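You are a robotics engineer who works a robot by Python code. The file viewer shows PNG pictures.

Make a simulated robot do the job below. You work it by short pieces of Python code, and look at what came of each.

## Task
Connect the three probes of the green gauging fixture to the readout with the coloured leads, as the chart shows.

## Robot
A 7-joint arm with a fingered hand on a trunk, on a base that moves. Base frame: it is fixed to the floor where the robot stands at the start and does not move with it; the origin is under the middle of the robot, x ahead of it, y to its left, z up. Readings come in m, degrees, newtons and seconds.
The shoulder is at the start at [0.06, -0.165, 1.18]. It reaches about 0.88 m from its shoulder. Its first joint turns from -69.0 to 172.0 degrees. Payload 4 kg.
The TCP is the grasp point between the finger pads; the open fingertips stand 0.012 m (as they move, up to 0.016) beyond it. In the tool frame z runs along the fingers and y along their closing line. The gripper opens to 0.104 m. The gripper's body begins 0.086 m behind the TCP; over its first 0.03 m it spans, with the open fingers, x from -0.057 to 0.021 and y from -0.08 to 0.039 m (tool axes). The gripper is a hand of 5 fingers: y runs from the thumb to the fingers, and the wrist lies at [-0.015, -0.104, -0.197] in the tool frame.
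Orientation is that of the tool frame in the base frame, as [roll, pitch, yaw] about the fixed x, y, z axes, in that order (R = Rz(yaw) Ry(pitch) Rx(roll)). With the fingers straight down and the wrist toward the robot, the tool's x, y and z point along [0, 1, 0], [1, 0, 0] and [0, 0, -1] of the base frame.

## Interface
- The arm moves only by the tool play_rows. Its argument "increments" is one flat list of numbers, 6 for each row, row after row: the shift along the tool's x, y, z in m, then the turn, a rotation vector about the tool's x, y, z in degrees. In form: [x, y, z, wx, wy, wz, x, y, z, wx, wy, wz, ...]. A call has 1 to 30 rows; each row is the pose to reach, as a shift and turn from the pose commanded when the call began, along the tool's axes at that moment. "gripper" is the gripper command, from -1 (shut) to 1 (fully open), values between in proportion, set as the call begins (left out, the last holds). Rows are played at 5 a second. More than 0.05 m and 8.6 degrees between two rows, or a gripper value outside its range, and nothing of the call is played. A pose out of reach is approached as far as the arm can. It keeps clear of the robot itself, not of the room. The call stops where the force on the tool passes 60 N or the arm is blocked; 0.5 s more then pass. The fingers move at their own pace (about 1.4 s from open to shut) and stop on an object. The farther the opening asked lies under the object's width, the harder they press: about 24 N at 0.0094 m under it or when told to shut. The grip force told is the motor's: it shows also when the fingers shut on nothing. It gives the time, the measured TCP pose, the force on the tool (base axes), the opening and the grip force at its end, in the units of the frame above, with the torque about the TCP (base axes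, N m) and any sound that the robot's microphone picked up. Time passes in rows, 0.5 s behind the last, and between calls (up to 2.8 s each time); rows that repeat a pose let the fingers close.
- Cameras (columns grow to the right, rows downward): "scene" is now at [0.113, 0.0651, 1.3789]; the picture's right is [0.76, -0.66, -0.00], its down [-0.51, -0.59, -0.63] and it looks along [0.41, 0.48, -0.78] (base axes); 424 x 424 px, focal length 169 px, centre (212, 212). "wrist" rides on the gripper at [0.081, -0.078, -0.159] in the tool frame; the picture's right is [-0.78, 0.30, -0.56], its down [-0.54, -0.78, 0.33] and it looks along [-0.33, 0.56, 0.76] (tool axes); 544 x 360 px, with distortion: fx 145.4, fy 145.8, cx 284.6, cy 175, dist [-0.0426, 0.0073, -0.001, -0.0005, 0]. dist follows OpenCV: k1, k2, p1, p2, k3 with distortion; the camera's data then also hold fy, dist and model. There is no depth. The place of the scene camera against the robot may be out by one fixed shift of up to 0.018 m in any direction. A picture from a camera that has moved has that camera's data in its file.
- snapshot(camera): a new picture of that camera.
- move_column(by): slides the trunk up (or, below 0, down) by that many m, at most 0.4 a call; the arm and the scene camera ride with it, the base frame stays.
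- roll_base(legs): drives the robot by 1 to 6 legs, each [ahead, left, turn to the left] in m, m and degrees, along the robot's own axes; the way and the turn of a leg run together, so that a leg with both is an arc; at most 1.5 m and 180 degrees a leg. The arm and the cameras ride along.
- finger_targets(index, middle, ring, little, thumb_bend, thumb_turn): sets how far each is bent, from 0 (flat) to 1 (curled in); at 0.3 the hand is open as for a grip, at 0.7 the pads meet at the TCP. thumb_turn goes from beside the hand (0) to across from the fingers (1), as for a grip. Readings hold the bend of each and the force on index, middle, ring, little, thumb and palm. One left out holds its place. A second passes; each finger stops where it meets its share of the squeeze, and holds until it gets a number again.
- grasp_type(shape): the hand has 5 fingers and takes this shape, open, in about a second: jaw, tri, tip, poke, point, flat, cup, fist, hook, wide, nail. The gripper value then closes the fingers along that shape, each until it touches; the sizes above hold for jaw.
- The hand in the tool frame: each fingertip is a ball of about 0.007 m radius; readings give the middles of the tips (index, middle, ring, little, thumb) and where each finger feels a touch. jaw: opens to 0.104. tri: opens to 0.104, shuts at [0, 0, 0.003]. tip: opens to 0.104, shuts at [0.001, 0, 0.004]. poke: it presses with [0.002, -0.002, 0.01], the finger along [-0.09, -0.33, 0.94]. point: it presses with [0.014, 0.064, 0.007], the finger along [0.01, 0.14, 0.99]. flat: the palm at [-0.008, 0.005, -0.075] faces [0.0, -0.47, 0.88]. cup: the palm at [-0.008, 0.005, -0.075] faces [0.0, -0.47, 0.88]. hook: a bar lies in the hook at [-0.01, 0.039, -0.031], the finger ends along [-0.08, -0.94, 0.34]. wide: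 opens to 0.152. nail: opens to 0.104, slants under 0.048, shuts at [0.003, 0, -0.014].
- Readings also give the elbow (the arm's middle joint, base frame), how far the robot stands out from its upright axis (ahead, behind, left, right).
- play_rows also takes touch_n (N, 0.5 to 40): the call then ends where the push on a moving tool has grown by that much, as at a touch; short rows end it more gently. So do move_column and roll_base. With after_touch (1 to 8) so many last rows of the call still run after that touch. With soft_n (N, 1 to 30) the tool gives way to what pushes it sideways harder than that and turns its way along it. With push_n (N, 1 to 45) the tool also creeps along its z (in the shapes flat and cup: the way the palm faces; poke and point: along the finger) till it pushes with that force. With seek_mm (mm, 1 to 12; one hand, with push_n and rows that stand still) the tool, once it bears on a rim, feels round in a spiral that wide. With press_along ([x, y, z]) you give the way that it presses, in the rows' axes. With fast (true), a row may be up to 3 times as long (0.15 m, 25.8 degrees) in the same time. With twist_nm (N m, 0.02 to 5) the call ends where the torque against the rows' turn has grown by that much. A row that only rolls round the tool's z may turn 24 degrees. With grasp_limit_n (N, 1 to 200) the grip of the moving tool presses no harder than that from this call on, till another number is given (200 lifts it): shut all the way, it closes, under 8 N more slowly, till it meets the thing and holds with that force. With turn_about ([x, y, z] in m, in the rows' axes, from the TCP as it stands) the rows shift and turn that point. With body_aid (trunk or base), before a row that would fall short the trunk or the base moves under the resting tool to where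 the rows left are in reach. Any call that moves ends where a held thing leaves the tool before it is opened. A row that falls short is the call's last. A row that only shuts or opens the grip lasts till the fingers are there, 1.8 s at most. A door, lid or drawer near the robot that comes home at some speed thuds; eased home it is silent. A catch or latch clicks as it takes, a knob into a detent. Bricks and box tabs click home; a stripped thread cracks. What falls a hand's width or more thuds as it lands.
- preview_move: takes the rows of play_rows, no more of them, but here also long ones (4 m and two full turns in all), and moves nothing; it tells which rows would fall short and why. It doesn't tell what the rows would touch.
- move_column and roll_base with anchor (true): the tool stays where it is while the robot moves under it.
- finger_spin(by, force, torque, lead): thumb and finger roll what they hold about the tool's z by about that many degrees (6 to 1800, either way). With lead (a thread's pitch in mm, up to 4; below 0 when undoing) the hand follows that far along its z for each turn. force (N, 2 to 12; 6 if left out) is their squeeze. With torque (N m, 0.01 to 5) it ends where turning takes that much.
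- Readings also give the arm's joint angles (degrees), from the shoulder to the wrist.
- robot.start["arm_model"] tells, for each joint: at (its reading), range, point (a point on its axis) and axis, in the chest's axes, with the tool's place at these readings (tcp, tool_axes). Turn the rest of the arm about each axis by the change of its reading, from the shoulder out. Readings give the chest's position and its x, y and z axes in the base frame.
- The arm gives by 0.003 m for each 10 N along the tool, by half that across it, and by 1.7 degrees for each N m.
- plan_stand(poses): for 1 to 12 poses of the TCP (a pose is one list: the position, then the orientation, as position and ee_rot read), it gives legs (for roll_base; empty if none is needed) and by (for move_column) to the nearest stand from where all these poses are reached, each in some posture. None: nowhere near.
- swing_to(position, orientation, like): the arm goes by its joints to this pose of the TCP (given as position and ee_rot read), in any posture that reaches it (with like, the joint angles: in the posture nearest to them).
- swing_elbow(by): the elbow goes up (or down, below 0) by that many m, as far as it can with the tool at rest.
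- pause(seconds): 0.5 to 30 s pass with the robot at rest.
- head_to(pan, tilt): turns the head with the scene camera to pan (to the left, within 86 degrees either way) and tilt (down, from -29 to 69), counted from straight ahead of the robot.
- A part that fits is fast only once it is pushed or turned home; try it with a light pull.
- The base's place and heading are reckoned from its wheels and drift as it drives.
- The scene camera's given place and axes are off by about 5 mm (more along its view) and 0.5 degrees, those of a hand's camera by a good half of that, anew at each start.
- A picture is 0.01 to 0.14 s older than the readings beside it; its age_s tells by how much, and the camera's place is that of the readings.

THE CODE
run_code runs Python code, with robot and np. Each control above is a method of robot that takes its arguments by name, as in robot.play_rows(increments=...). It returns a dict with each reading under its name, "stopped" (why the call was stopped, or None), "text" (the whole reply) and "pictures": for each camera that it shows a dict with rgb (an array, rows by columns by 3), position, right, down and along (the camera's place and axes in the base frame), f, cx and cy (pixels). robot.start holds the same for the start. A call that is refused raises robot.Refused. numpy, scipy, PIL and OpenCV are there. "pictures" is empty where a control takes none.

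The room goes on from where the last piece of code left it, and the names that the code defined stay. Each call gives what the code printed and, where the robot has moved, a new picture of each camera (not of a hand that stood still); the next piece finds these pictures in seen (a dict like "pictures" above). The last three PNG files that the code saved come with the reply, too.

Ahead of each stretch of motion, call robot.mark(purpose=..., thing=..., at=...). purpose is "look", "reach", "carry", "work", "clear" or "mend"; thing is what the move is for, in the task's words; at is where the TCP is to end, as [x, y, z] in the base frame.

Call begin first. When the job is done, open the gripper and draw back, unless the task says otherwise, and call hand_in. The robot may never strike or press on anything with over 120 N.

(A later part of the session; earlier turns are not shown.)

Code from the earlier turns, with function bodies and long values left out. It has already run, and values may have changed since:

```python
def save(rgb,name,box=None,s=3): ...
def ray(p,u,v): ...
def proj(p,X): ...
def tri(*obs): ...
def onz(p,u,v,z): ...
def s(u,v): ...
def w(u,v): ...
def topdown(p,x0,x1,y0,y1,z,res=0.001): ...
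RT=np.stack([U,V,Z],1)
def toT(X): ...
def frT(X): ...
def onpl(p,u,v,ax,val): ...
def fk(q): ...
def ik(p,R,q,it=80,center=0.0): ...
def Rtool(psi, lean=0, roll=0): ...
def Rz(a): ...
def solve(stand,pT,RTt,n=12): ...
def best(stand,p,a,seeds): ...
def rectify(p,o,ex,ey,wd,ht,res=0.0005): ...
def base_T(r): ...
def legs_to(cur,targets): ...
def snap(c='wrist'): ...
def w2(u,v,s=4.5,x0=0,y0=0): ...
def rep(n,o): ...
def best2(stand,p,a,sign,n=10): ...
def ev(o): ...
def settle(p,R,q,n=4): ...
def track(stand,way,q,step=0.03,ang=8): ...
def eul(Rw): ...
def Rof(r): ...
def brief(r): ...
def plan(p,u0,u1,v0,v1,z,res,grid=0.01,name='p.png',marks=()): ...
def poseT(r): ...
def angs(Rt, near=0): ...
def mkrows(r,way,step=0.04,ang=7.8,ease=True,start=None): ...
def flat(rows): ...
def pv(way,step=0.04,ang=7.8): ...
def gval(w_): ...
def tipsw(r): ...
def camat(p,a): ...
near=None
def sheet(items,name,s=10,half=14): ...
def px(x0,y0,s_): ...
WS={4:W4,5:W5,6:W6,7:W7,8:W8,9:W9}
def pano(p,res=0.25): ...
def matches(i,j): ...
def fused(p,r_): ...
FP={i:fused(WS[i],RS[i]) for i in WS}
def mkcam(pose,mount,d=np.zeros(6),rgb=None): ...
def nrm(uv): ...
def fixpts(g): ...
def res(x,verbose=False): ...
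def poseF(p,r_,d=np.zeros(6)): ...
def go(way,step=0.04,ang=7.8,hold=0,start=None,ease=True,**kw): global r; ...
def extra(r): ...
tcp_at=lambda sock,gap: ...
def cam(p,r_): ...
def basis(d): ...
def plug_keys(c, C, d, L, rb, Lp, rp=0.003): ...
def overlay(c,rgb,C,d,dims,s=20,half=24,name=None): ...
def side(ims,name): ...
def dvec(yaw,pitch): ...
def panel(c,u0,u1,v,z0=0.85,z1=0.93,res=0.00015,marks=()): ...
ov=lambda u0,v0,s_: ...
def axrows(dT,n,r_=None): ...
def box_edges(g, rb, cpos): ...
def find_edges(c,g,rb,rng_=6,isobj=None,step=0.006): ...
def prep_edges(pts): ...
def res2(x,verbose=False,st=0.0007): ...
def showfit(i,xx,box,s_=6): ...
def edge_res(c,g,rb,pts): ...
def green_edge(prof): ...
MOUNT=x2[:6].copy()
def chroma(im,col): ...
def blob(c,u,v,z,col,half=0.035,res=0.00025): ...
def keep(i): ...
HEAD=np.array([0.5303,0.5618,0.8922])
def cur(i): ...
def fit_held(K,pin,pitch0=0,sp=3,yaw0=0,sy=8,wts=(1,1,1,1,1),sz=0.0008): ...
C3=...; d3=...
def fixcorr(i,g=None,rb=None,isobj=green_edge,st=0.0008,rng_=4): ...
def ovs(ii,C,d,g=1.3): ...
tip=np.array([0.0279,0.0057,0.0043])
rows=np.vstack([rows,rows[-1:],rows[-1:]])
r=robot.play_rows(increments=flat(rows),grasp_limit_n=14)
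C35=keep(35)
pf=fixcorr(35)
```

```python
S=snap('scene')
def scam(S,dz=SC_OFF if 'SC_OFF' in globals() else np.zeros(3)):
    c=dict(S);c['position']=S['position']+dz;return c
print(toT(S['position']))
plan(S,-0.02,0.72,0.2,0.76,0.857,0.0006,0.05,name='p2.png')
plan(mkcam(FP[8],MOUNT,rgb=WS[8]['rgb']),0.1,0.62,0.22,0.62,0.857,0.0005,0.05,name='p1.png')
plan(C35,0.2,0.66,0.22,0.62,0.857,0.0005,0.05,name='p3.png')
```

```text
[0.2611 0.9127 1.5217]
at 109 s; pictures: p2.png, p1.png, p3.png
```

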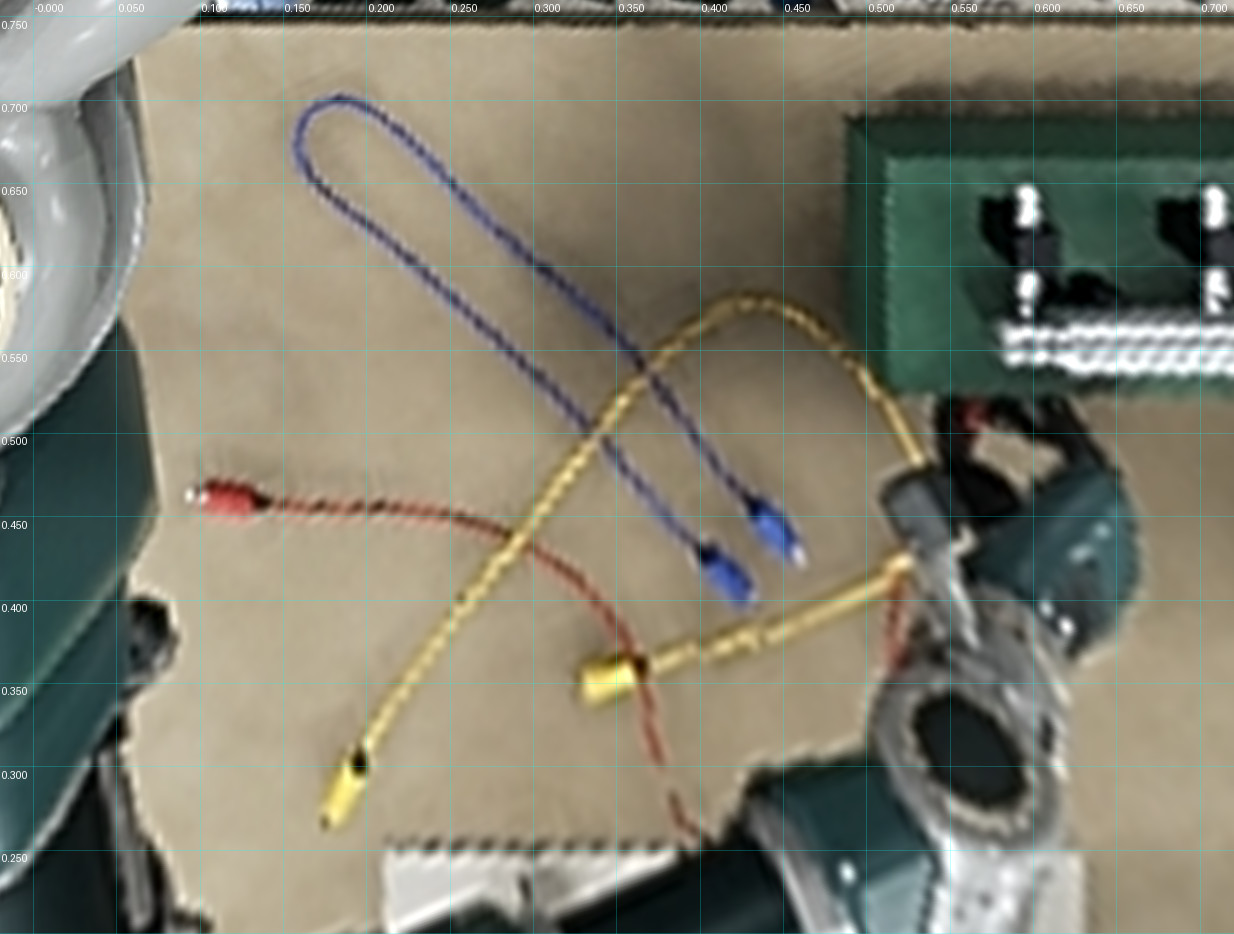

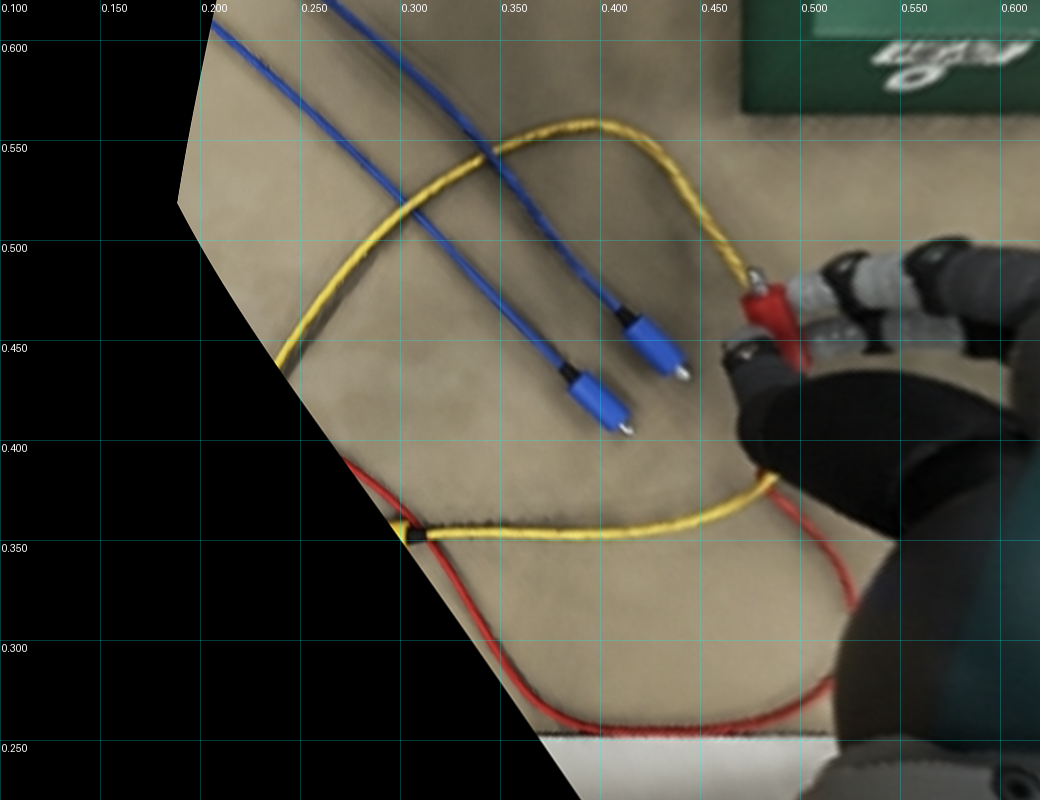

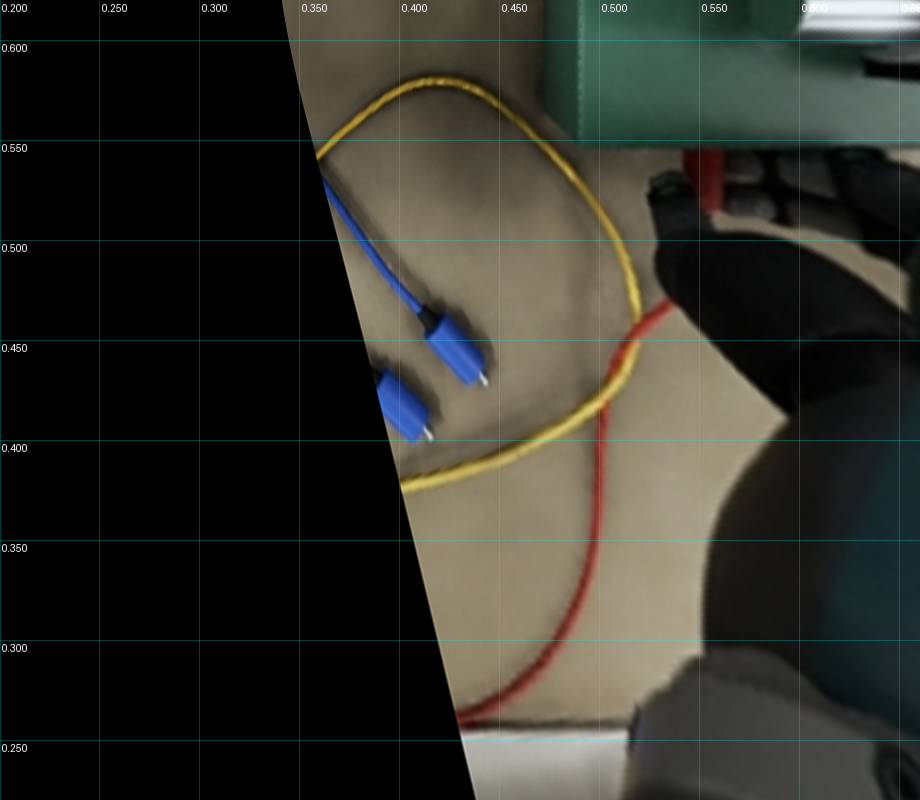

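```python
robot.mark(purpose="clear",thing="red plug in HEAD",at=frT([0.53,0.525,0.94]).round(3).tolist())
def go2(way,pre=0,near_=None,step=0.04,ang=7.8,hold=0,start=None,ease=True,preview=False,**kw):
    global r,near
    near=near_;rows,Y=mkrows(r,way,step,ang,ease,start);near=None
    if pre: rows=np.vstack([np.zeros((pre,6)),rows])
    if hold: rows=np.vstack([rows]+[rows[-1:]]*hold)
    if preview: print(len(rows),robot.preview_move(increments=flat(rows))['text']);return Y
    r=robot.play_rows(increments=flat(rows),**kw);brief(r);print('  rows',len(rows),'ang',angs(poseT(r)[1],way[-1][1][0]).round(1),'err mm',((poseT(r)[0]-way[-1][0])*1000).round(1));extra(r)
way=[((0.531,0.533,0.906),(370,3,0)),((0.525,0.522,0.94),(366,3,0)),((0.40,0.42,0.945),(315,2,0)),((0.327,0.357,0.90),(286,0,1))]
go2(way,pre=2,near_=370,preview=True);
```

```text
15 every row is in reach
fingertips at the last pose, as now bent (base frame): [[0.695, 0.458, 0.897], [0.68, 0.45, 0.898], [0.658, 0.451, 0.968], [0.649, 0.444, 0.973], [0.672, 0.473, 0.899]]
at 109 s; pictures: scene, wrist
```

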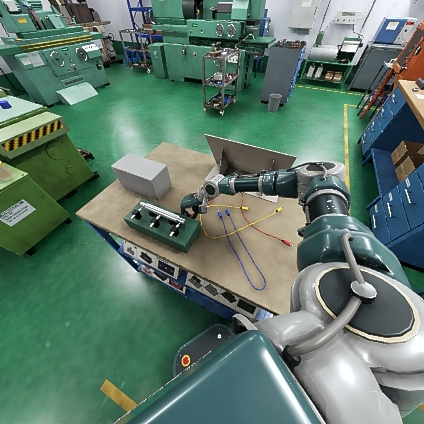

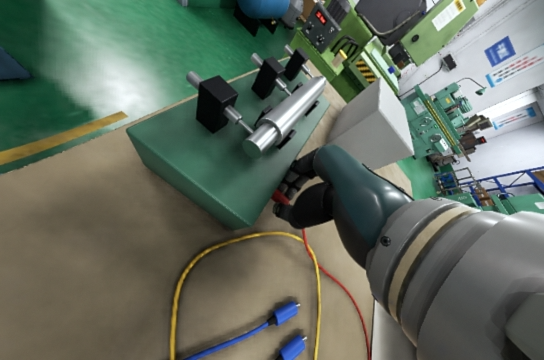

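```python
go2(way[:2],pre=2,near_=370,step=0.02,start=pf,gripper=gval(0.031),ease=True)
robot.mark(purpose="reach",thing="yellow lead, first plug",at=frT([0.327,0.357,0.861]).round(3).tolist())
go2(way[2:],near_=366,hold=1)
C36=keep(36)
plan(C36,0.27,0.41,0.29,0.43,0.8587,0.00014,name='p1.png',marks=toT(tipsw(r)))
plan(C36,0.1,0.66,0.22,0.62,0.857,0.0005,0.05,name='p3.png')
```

```text
t 111.3 stop None | T [0.5252 0.5175 0.9419] F(T) [ 0.2  0.1 -0.4] open 0.0288 grip 0.1 q [68.5, 58.8, -91.6, 88.5, 91.5, -34.2, -16.3] elbowT [0.13 0.52 1.25] ff [0.0, 0.0, 0.0, 0.1, 0.0, 0.1] chest z 1.324
  rows 6 ang [365.9   2.4   0.2] err mm [ 0.2 -4.5  1.9]
t 114.4 stop None | T [0.3233 0.3596 0.8977] F(T) [0.  0.1 0. ] open 0.0288 grip 0.1 q [58.7, 76.0, -91.9, 93.9, 35.4, -47.7, 87.4] elbowT [0.02 0.54 1.27] ff [0.0, 0.0, 0.0, 0.0, 0.0, 0.1] chest z 1.3235
  rows 13 ang [286.3   0.2   1.1] err mm [-3.7  2.6 -2.3]
at 114 s; pictures: scene, wrist, p1.png, p3.png
```

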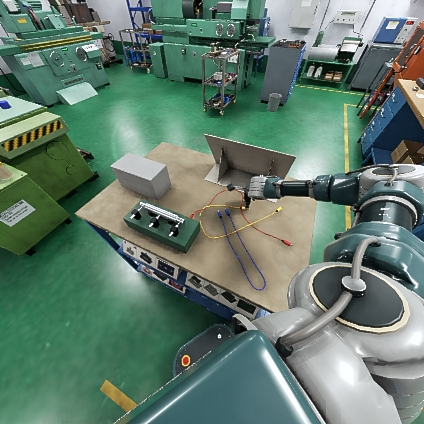

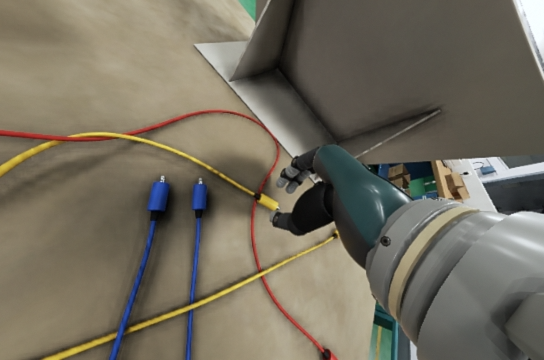

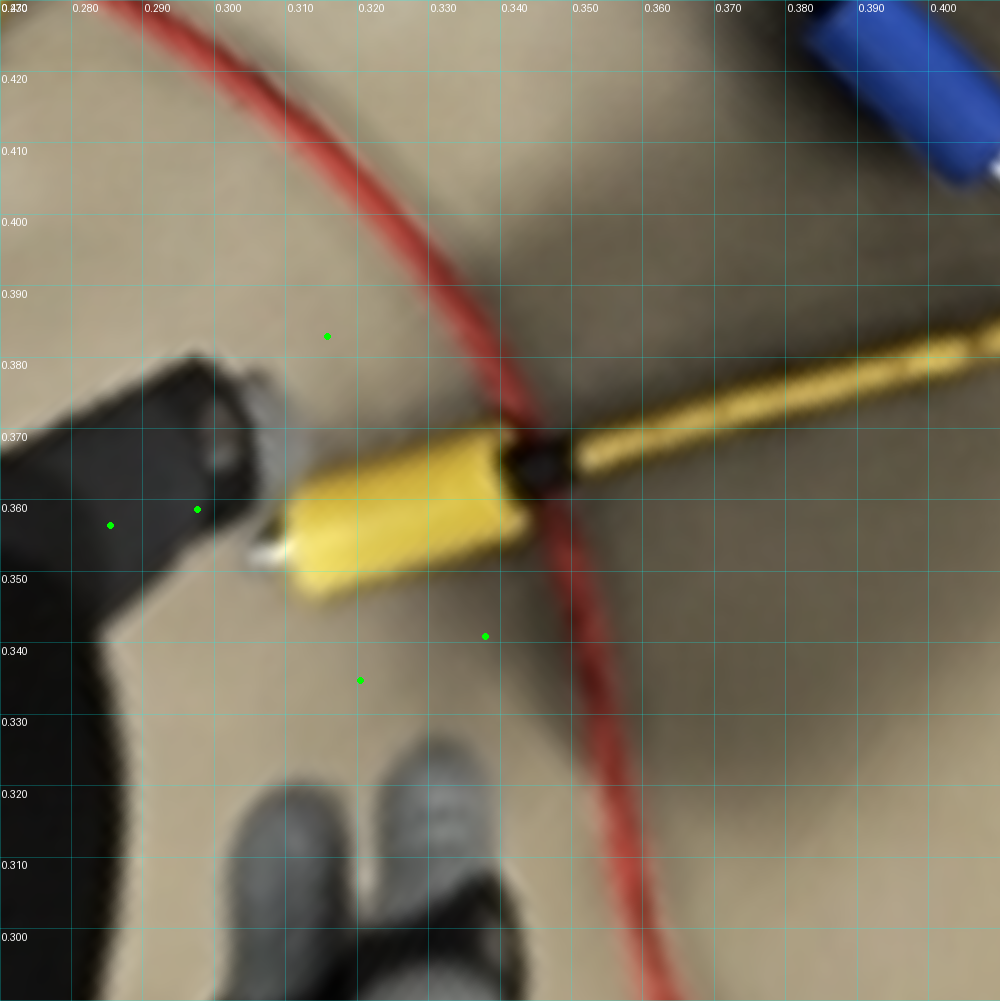

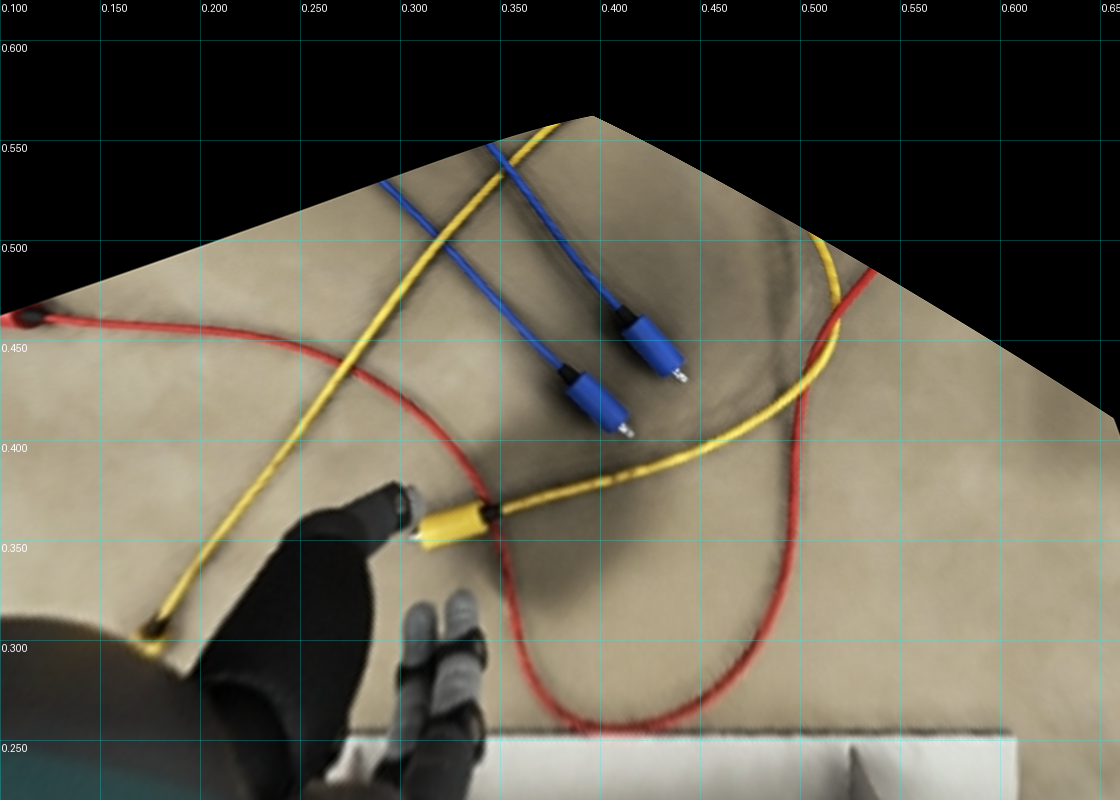

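```python
def grasp(c,psi,start,lean=0.5,roll=1,lim=7):
    global r
    p0=start[0];way=[((c[0],c[1],0.857),(psi,lean,roll))]
    if p0[2]>0.88: way=[((c[0],c[1],min(0.88,p0[2]-0.012)),(psi,lean,roll))]+way
    go2(way,near_=psi,step=0.005,ang=3,touch_n=3,ease=False,start=start);print(r.get('touch'))
    if toT(r['position'])[2]<0.8652:
        r=robot.play_rows(increments=[0]*6*2,gripper=-1,grasp_limit_n=lim,push_n=3);brief(r);extra(r);print(r['fingertips'],r.get('touch'));return True
    print('touched high; not closed');return False
grasp((0.3255,0.3587),287,cur(36))
C37=keep(37);sheet([('',WS[37],282,196)],'sh.png',s=15,half=25)
```

```text
t 116.8 stop stopped in row 9: the force on the tool changed by as much as was asked; the commanded pose now lies on the row's line, as far along as the tool got | T [0.3258 0.3579 0.8627] F(T) [0.4 0.1 1.2] open 0.0289 grip 0.0 q [55.0, 72.5, -92.1, 88.8, 32.3, -43.9, 90.0] elbowT [0.04 0.54 1.25] ff [0.9, 0.1, 0.0, 0.1, 0.0, 0.0] chest z 1.3234
  rows 9 ang [286.9   0.2   1.1] err mm [ 0.3 -0.8  5.7]
  >> stopped in row 9: the force on the tool changed by as much as was asked; the commanded pose now lies on the row's line, as far along as the tool got
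[[0.0094, 0.0224, 0.012], None, None, None, None]
t 118.6 stop None | T [0.3262 0.3583 0.8627] F(T) [-0.7 -0.9  2. ] open 0.0081 grip 6.9 q [54.9, 72.5, -92.1, 88.8, 32.2, -44.0, 90.1] elbowT [0.04 0.54 1.25] ff [6.6, 3.1, 0.0, 0.0, 7.0, 0.0] chest z 1.3235
  >> mean force: [0.24, -0.36, 2.63]
[[0.0085, 0.01, 0.0036], [-0.0089, 0.0131, 0.0046], [-0.0242, -0.0066, -0.0616], [-0.0358, -0.0073, -0.0684], [-0.0004, -0.0127, 0.0028]] [[0.0064, 0.009, 0.0082], [-0.0086, 0.0059, 0.0054], None, None, [0.0005, -0.008, 0.0037]]
at 119 s; pictures: scene, wrist, sh.png
```

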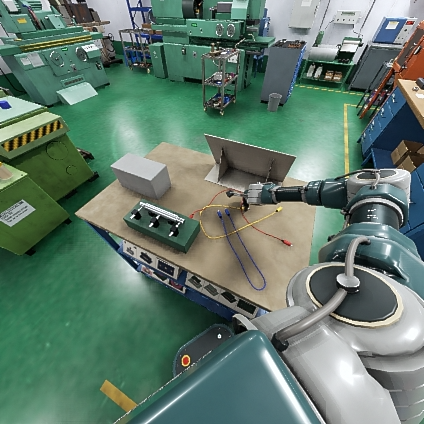

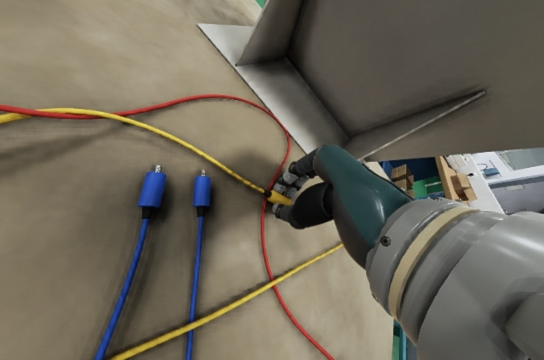

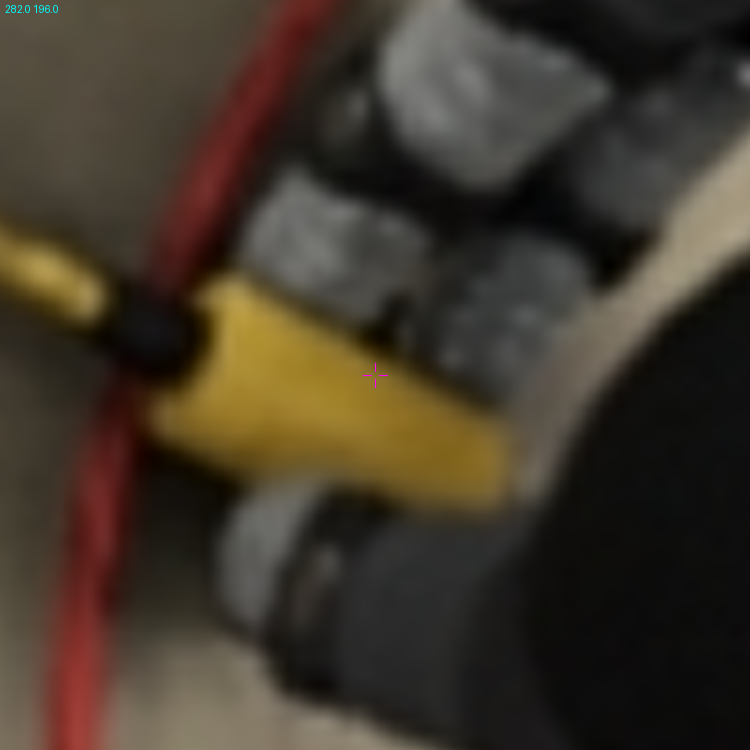

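```python
robot.mark(purpose="carry",thing="yellow lead, first plug, to the free place before the fixture",at=frT([0.585,0.445,0.863]).round(3).tolist())
go2([((0.327,0.360,0.885),(287,0,1)),((0.335,0.385,0.935),(275,0,1))],near_=287,step=0.02,start=cur(37))
b=np.array(base_T(r));legs=legs_to(b,[(b[0]+0.12,b[1]-0.005,b[2])]);r=robot.roll_base(legs=legs);brief(r);print(base_T(r),r['fingertips'],r.get('touch'))
C38=keep(38)
way=[((0.55,0.43,0.925),(225,0,1)),((0.585,0.445,0.885),(205,0,1))]
go2(way,near_=275,preview=True)
save(snap('scene')['rgb'],'s.png',(170,150,330,310),7)
```

```text
t 120.1 stop None | T [0.3325 0.3826 0.9341] F(T) [ 0.4 -1.5 -0.6] open 0.0081 grip 7.6 q [59.2, 76.0, -87.1, 101.8, 35.8, -63.6, 96.9] elbowT [0.02 0.54 1.27] ff [3.9, 2.9, 0.0, 0.1, 6.9, 0.0] chest z 1.3235
  rows 5 ang [275.2   0.2   0.7] err mm [-2.5 -2.4 -0.9]
t 122.0 stop None | T [0.459  0.3794 0.9346] F(T) [-0.3 -0.3 -0.2] open 0.0081 grip 7.3 q [59.3, 76.0, -87.1, 101.9, 35.9, -63.7, 96.7] elbowT [0.15 0.53 1.27] ff [3.9, 2.9, 0.0, 0.1, 6.9, 0.0] chest z 1.3245
(np.float64(0.30426376105236685), np.float64(1.0174138605848988), np.float64(-34.65)) [[0.0085, 0.01, 0.0036], [-0.0087, 0.0118, 0.0046], [-0.0249, -0.005, -0.0646], [-0.0363, -0.0058, -0.0702], [-0.0004, -0.0127, 0.0028]] [[0.0085, 0.006, 0.0047], [-0.0092, 0.0071, 0.0049], None, None, [0.0002, -0.008, 0.0038]]
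11 every row is in reach
fingertips at the last pose, as now bent (base frame): [[0.879, 0.639, 0.88], [0.865, 0.65, 0.88], [0.863, 0.672, 0.95], [0.854, 0.681, 0.956], [0.888, 0.663, 0.882]]
at 122 s; pictures: scene, wrist, s.png
```

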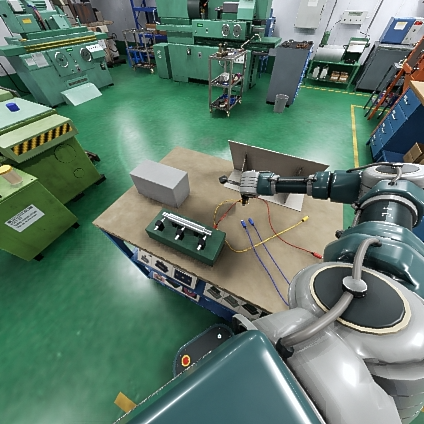

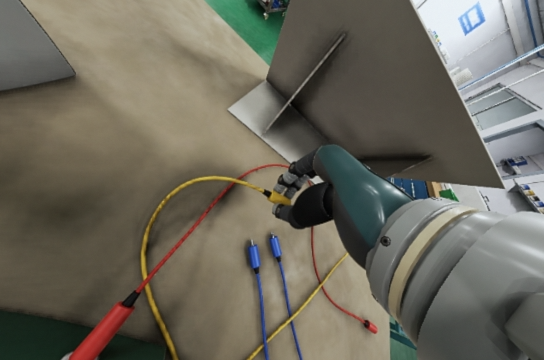

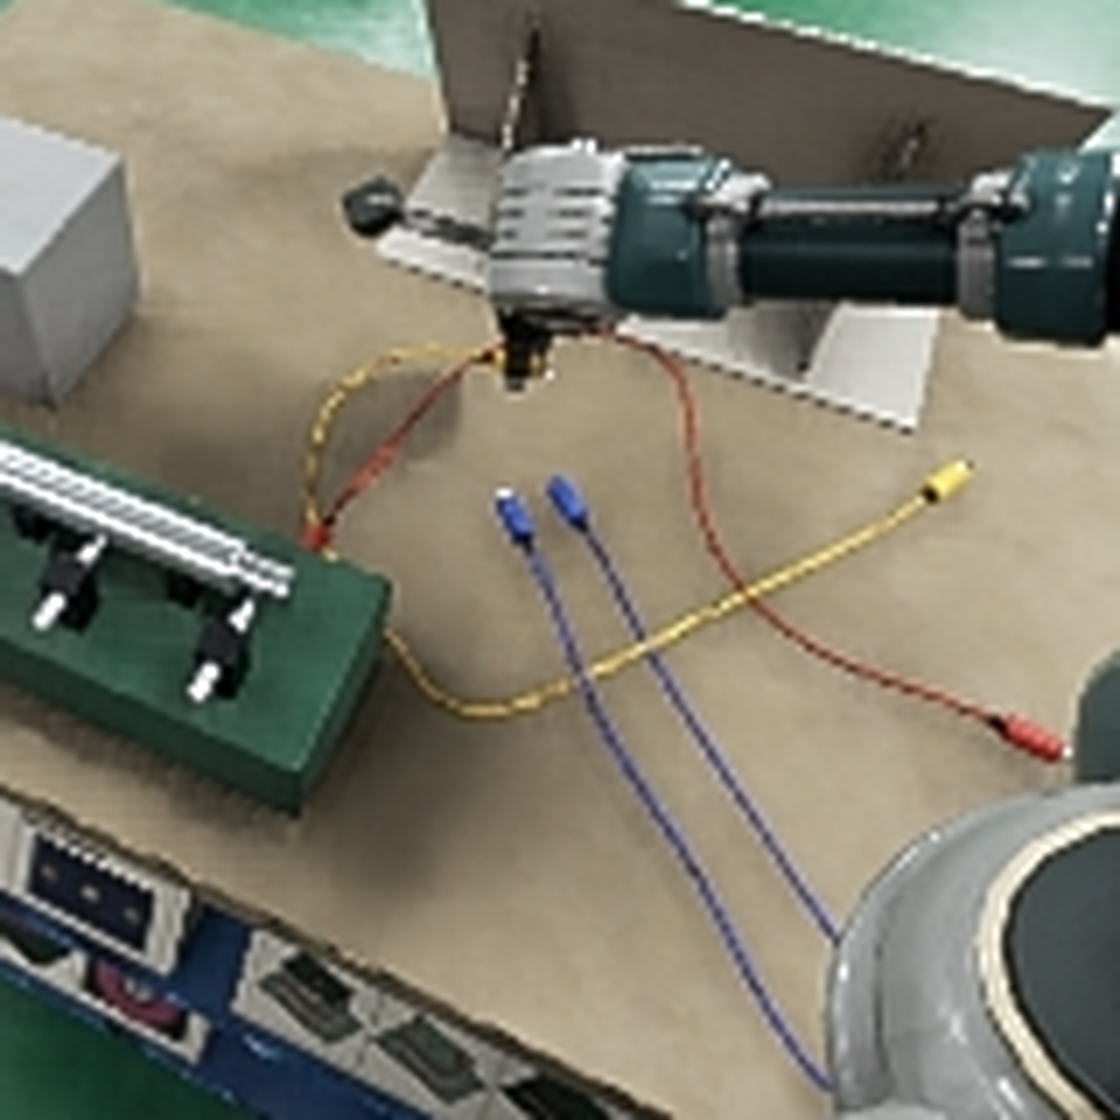

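```python
robot.mark(purpose="carry",thing="yellow lead, first plug, to the free place before the fixture",at=frT([0.605,0.395,0.863]).round(3).tolist())
b=np.array(base_T(r));legs=legs_to(b,[(b[0]+0.155,b[1]-0.004,b[2])]);r=robot.roll_base(legs=legs);brief(r);print(base_T(r))
go2([((0.607,0.39,0.90),(305,0,1)),((0.605,0.395,0.878),(318,0,1))],near_=275,step=0.02,hold=1)
print(r['fingertips'],r.get('touch'))
C39=keep(39)
plan(C39,0.42,0.85,0.22,0.62,0.857,0.0004,0.05,name='p3.png',marks=toT(tipsw(r)))
```

```text
t 124.1 stop None | T [0.6123 0.3724 0.9338] F(T) [ 0.2 -0.5  0.6] open 0.008 grip 7.6 q [59.3, 76.0, -87.1, 101.9, 35.9, -63.7, 96.7] elbowT [0.3  0.52 1.27] ff [3.8, 3.0, 0.1, 0.0, 6.9, 0.0] chest z 1.3228
(np.float64(0.46289680775505804), np.float64(1.0118446152301137), np.float64(-34.95))
t 125.8 stop None | T [0.6038 0.3944 0.8788] F(T) [ 0.3 -0.3 -1.3] open 0.008 grip 7.4 q [53.8, 79.9, -92.4, 96.4, 37.7, -25.8, 60.3] elbowT [0.28 0.54 1.28] ff [4.1, 2.9, 0.0, 0.1, 6.8, 0.1] chest z 1.3228
  rows 8 ang [318.    0.2   0.9] err mm [-1.2 -0.6  0.8]
[[0.0085, 0.01, 0.0036], [-0.0088, 0.0123, 0.0043], [-0.0249, -0.005, -0.0646], [-0.0363, -0.0058, -0.0702], [-0.0004, -0.0127, 0.0028]] [[0.0098, 0.0062, 0.0044], [-0.0088, 0.0062, 0.0052], None, None, [-0.0002, -0.0083, 0.0039]]
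at 126 s; pictures: scene, wrist, p3.png
```

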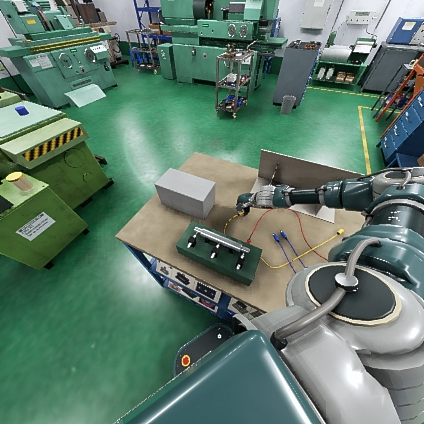

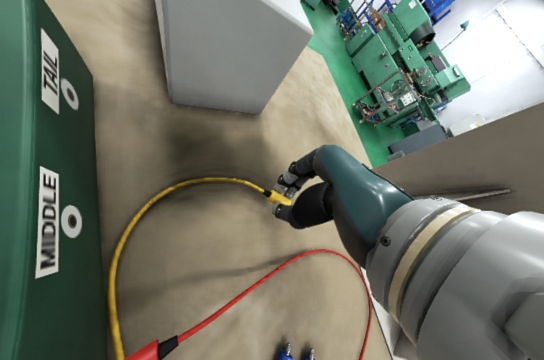

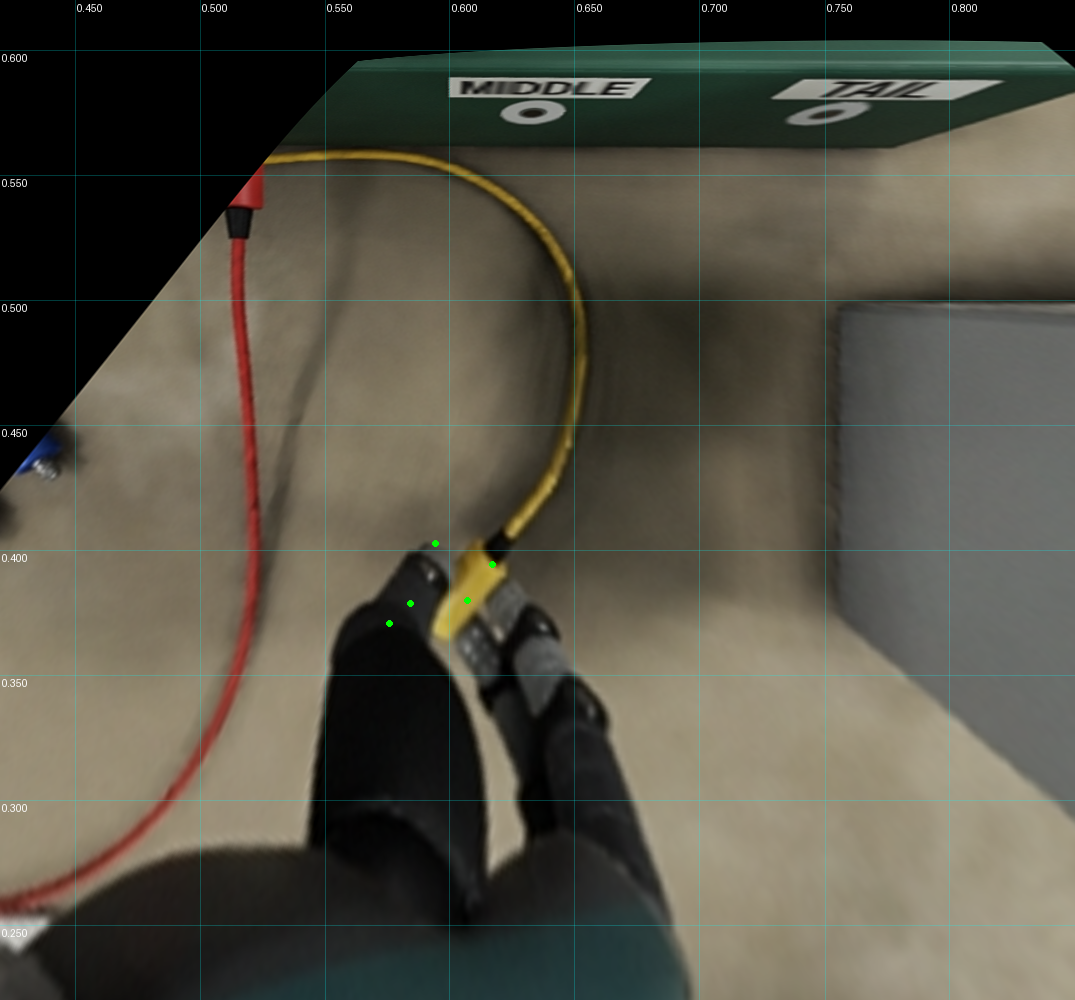

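```python
go2([((0.618,0.392,0.872),(332,0,1)),((0.621,0.391,0.8635),(336,0,1))],near_=318,step=0.007,ang=6,hold=1,start=cur(39))
robot.mark(purpose="reach",thing="yellow lead, first plug (regrip with the pin forward)",at=frT([0.623,0.389,0.862]).round(3).tolist())
way=[((0.621,0.391,0.89),(333,0,1)),((0.621,0.391,0.925),(300,0,1)),((0.621,0.39,0.925),(200,0,1)),((0.623,0.389,0.90),(165,0,1))]
go2(way,pre=1,near_=336,step=0.02,preview=True);
```

```text
t 127.9 stop None | T [0.6217 0.3912 0.8626] F(T) [0.5 1.  0.3] open 0.008 grip 7.4 q [63.5, 75.7, -104.8, 87.0, 73.2, -13.5, 13.2] elbowT [0.3  0.53 1.27] ff [4.0, 2.8, 0.0, 0.0, 6.8, 0.1] chest z 1.3254
  rows 6 ang [336.   -0.3   0.8] err mm [ 0.7  0.2 -0.9]
25 every row is in reach
fingertips at the last pose, as now bent (base frame): [[0.928, 0.607, 0.895], [0.924, 0.625, 0.895], [0.937, 0.643, 0.965], [0.936, 0.655, 0.971], [0.95, 0.62, 0.897]]
at 128 s; pictures: scene, wrist
```

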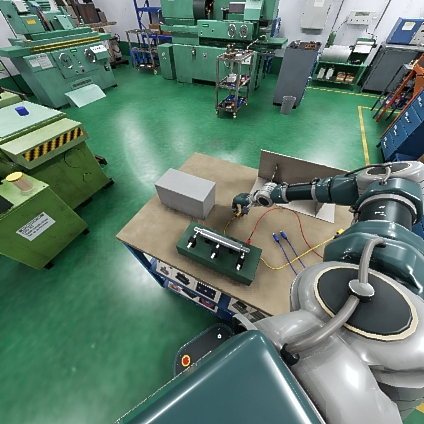

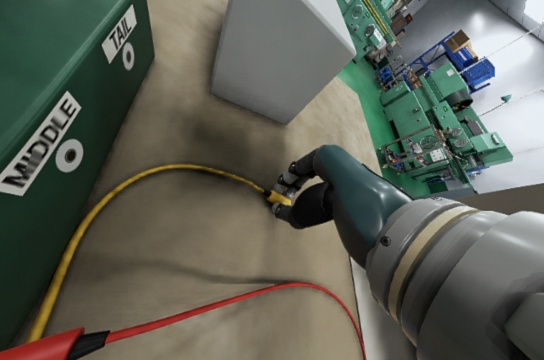

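```python
C40=keep(40)
go2(way,pre=1,near_=336,step=0.02,hold=1,start=cur(40),gripper=gval(0.032))
C41=keep(41)
plan(C41,0.555,0.695,0.32,0.46,0.8587,0.00014,name='p1.png',marks=toT(tipsw(r)))
```

```text
t 135.2 stop None | T [0.6209 0.3871 0.9002] F(T) [ 0.1 -0.3 -0.1] open 0.0331 grip 0.1 q [60.1, 47.3, -76.4, 57.0, 71.2, -107.4, 169.5] elbowT [0.46 0.53 1.2 ] ff [0.0, 0.0, 0.0, 0.0, 0.1, 0.0] chest z 1.323
  rows 26 ang [165.   -0.2   0.8] err mm [-2.1 -1.9  0.2]
at 135 s; pictures: scene, wrist, p1.png
```

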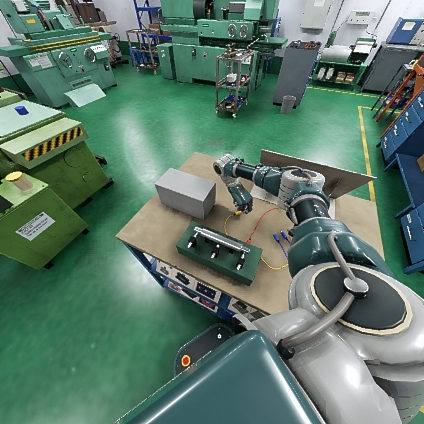

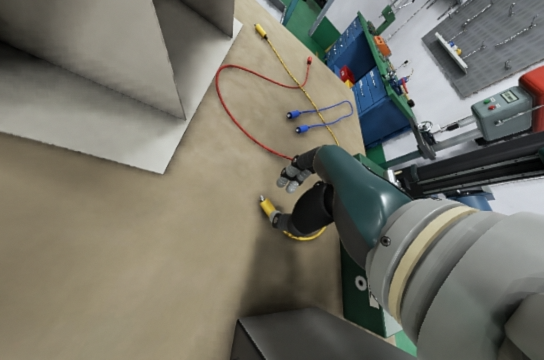

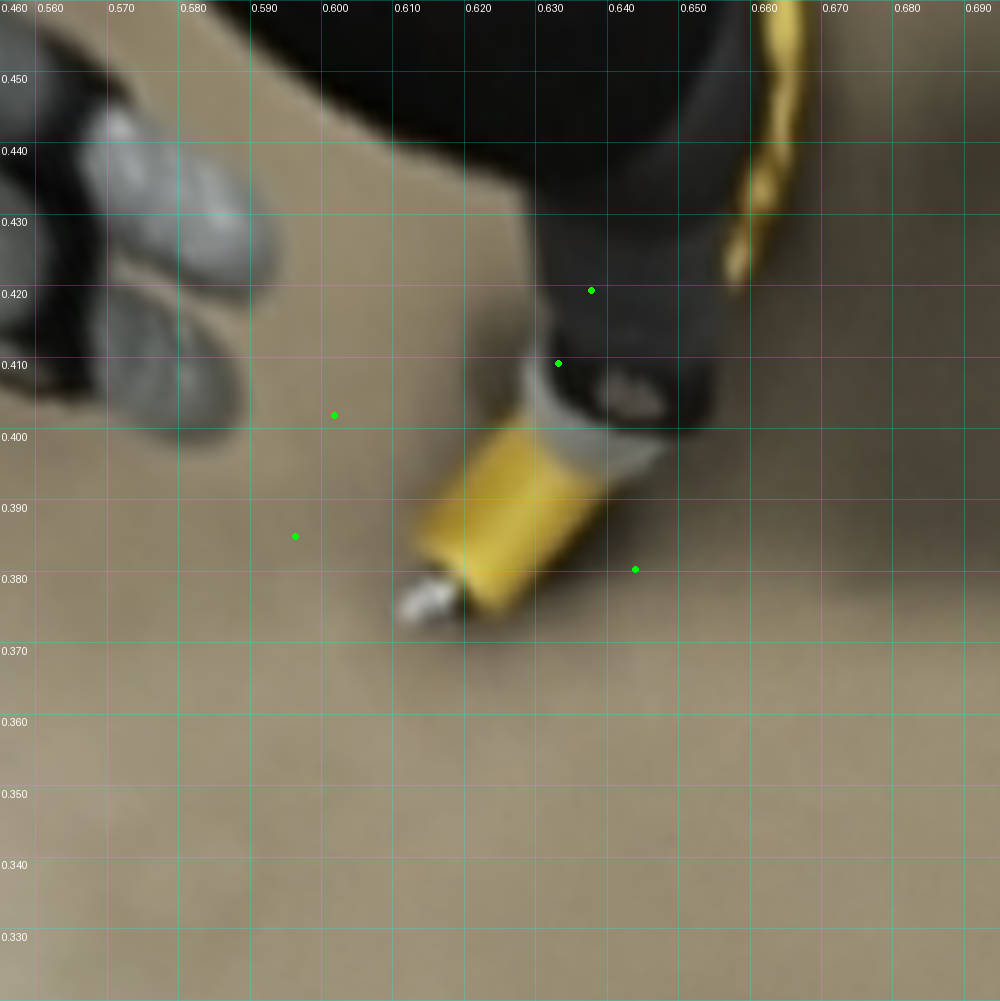

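```python
for psi in (140,148,155):
    go2([((0.6285,0.391,0.885),(psi,0.5,1)),((0.6285,0.391,0.862),(psi,0.5,1))],near_=165,step=0.008,ang=5,preview=True)
stn=base_T(r)+(1.323,)
q=np.array(r['joint angles'])
for psi in (140,150):
    res_=solve(stn,(0.6285,0.391,0.862),Rtool(psi,0.5,1),14)
    for m,q_,el in res_[:6]: print(psi,round(m),q_.round(0),el.round(2))
```

```text
10 would fall short: row 5, 6, 7, 8 (row 5: joint 6, 7 at its end (1 is at the shoulder); short by 0.005 m and 6.0 degrees; another posture of the arm reaches the last pose; with body_aid the robot looks for a place from which the rows are in reach)
fingertips at the last pose, as now bent (base frame): [[0.917, 0.621, 0.857], [0.922, 0.638, 0.857], [0.954, 0.647, 0.917], [0.959, 0.657, 0.923], [0.965, 0.617, 0.859]]
8 every row is in reach
fingertips at the last pose, as now bent (base frame): [[0.918, 0.617, 0.857], [0.92, 0.635, 0.857], [0.951, 0.648, 0.917], [0.954, 0.659, 0.923], [0.965, 0.62, 0.859]]
7 every row is in reach
fingertips at the last pose, as now bent (base frame): [[0.919, 0.615, 0.857], [0.919, 0.633, 0.857], [0.948, 0.649, 0.917], [0.95, 0.66, 0.923], [0.966, 0.623, 0.859]]
140 17 [ 66.  38. -97.  32. -82.  98.  -1.] [0.52 0.54 1.21]
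140 16 [ 65.  38. -93.  32. -86.  99.  -1.] [0.51 0.54 1.2 ]
140 15 [  64.    7.   89.   32.  -93. -100.  146.] [0.63 0.63 1.18]
140 15 [  64.    7.   89.   32.  -93. -100.  146.] [0.63 0.63 1.18]
140 14 [  63.    7.   86.   32.  -90. -101.  146.] [0.63 0.63 1.17]
140 5 [  54.   10.   55.   32.  -57. -110.  148.] [0.6  0.63 1.14]
150 24 [ 67.   3. 101.  38.  70.  91. -44.] [0.65 0.64 1.19]
150 23 [ 67.   2. 100.  38.  71.  92. -44.] [0.65 0.64 1.19]
150 18 [ 67.  39. -99.  38. -86.  97.  -5.] [0.51 0.54 1.21]
150 13 [  57.    3.   70.   38.  -79. -102.  135.] [0.63 0.65 1.15]
150 3 [  49.   34.  -41.   38.   46. -112.  169.] [0.5  0.57 1.15]
at 135 s; pictures: scene, wrist
```

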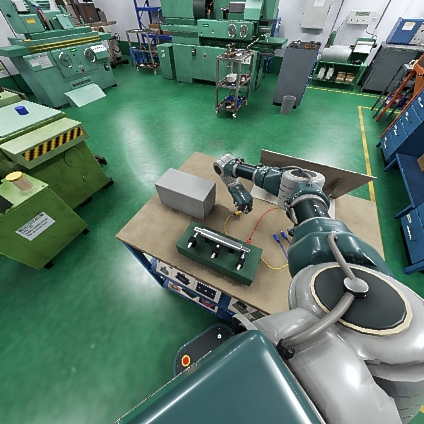

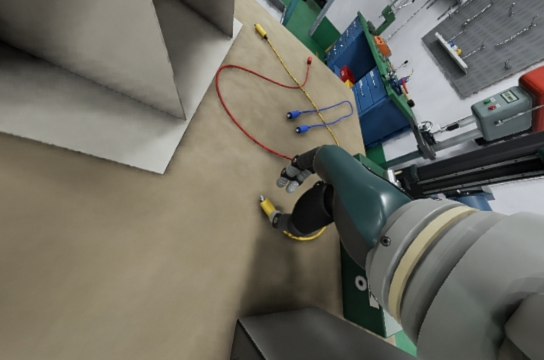

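```python
c=np.array([0.6283,0.3903])-0.003*Rtool(149)[:2,0]
go2([((c[0],c[1],0.879),(149,0.5,1))],near_=165,step=0.01,ang=5,hold=1,start=cur(41))
C42=keep(42);plan(C42,0.57,0.69,0.33,0.45,0.8587,0.00014,name='p1.png',marks=toT(tipsw(r)))
b=blob(C42,0.6283,0.3903,0.8587,'y');print(b)
```

```text
t 136.9 stop None | T [0.6301 0.3927 0.8783] F(T) [ 0.  -0.1  0.5] open 0.0331 grip 0.0 q [48.7, 37.2, -43.5, 45.1, 50.4, -115.6, 173.4] elbowT [0.49 0.56 1.15] ff [0.0, 0.0, 0.0, 0.0, 0.0, 0.0] chest z 1.3222
  rows 6 ang [149.2   0.4   0.7] err mm [ 0.3 -0.2 -0.7]
(array([0.629 , 0.3924]), np.float64(61.053272546573744), array([0.0195, 0.0329]))
at 137 s; pictures: scene, wrist, p1.png
```

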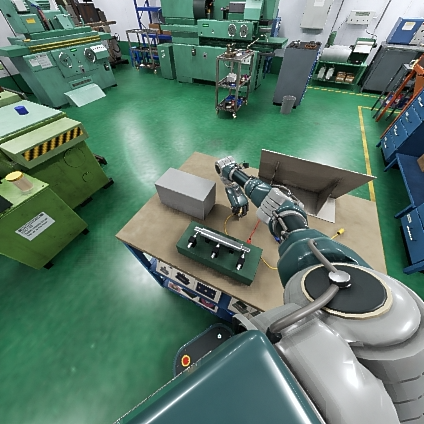

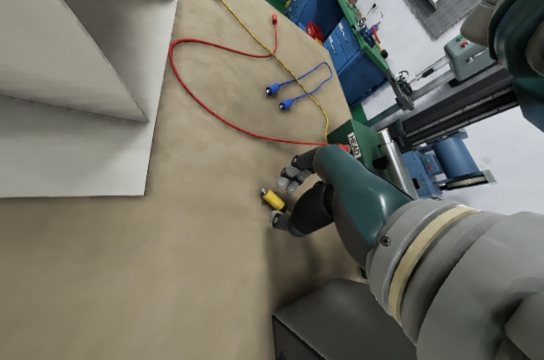

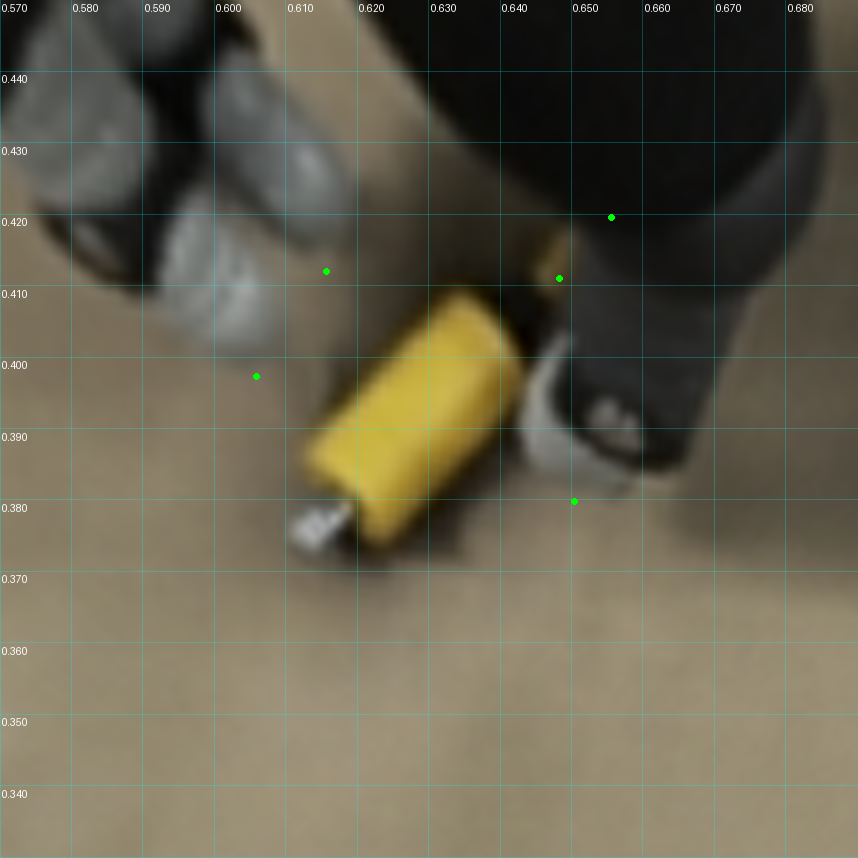

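```python
grasp((0.6295,0.394),150,cur(42))
C43=keep(43);print(cur(43)[0],angs(cur(43)[1],150))
ovs((43,),np.array([0.003,0,0.0045]),dvec(3,0),1.0)
way=[((0.63,0.395,0.885),(153,0,1)),((0.63,0.40,0.925),(185,0,1)),((0.628,0.44,0.93),(290,2,0)),((0.625,0.505,0.90),(360,14,0))]
go2(way,near_=150,step=0.025,ang=8.2,preview=True);
```

```text
t 138.6 stop stopped in row 5: the force on the tool changed by as much as was asked; the commanded pose now lies on the row's line, as far along as the tool got | T [0.6282 0.3939 0.8633] F(T) [0.9 0.1 1.4] open 0.0326 grip 0.1 q [47.6, 36.5, -43.6, 44.1, 49.6, -113.4, 172.9] elbowT [0.48 0.57 1.14] ff [1.4, 0.2, 0.0, 0.0, 0.0, 0.0] chest z 1.3222
  rows 5 ang [149.8   0.8   0.9] err mm [-1.3 -0.1  6.3]
  >> stopped in row 5: the force on the tool changed by as much as was asked; the commanded pose now lies on the row's line, as far along as the tool got
[[0.0061, 0.0237, 0.0119], None, None, None, None]
t 140.7 stop None | T [0.6283 0.3938 0.8618] F(T) [ 0.7 -1.   3.5] open 0.0102 grip 7.7 q [47.7, 36.4, -43.6, 43.9, 49.5, -113.2, 172.9] elbowT [0.49 0.56 1.14] ff [4.2, 3.4, 0.0, 0.0, 7.6, 0.1] chest z 1.3222
  >> mean force: [0.26, -0.1, 2.07]
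[[0.0089, 0.0087, 0.0041], [-0.0079, 0.0074, 0.0035], [-0.0242, -0.0067, -0.0612], [-0.0357, -0.0075, -0.0669], [-0.0002, -0.0171, 0.0031]] [[0.0087, 0.0052, 0.0041], [-0.007, 0.0022, 0.0036], None, None, [-0.0007, -0.0114, 0.0039]]
[0.6292 0.3933 0.862 ] [149.6838   0.8105   1.0544]
28 would fall short: row 24 (row 24: joint 6, 7 at its end (1 is at the shoulder); short by 0.006 m and 211.0 degrees; another posture of the arm reaches the last pose; with body_aid the robot looks for a place from which the rows are in reach)
fingertips at the last pose, as now bent (base frame): [[0.895, 0.737, 0.897], [0.9, 0.722, 0.894], [0.9, 0.687, 0.952], [0.904, 0.676, 0.955], [0.874, 0.719, 0.896]]
at 141 s; pictures: scene, wrist, sh.png
```

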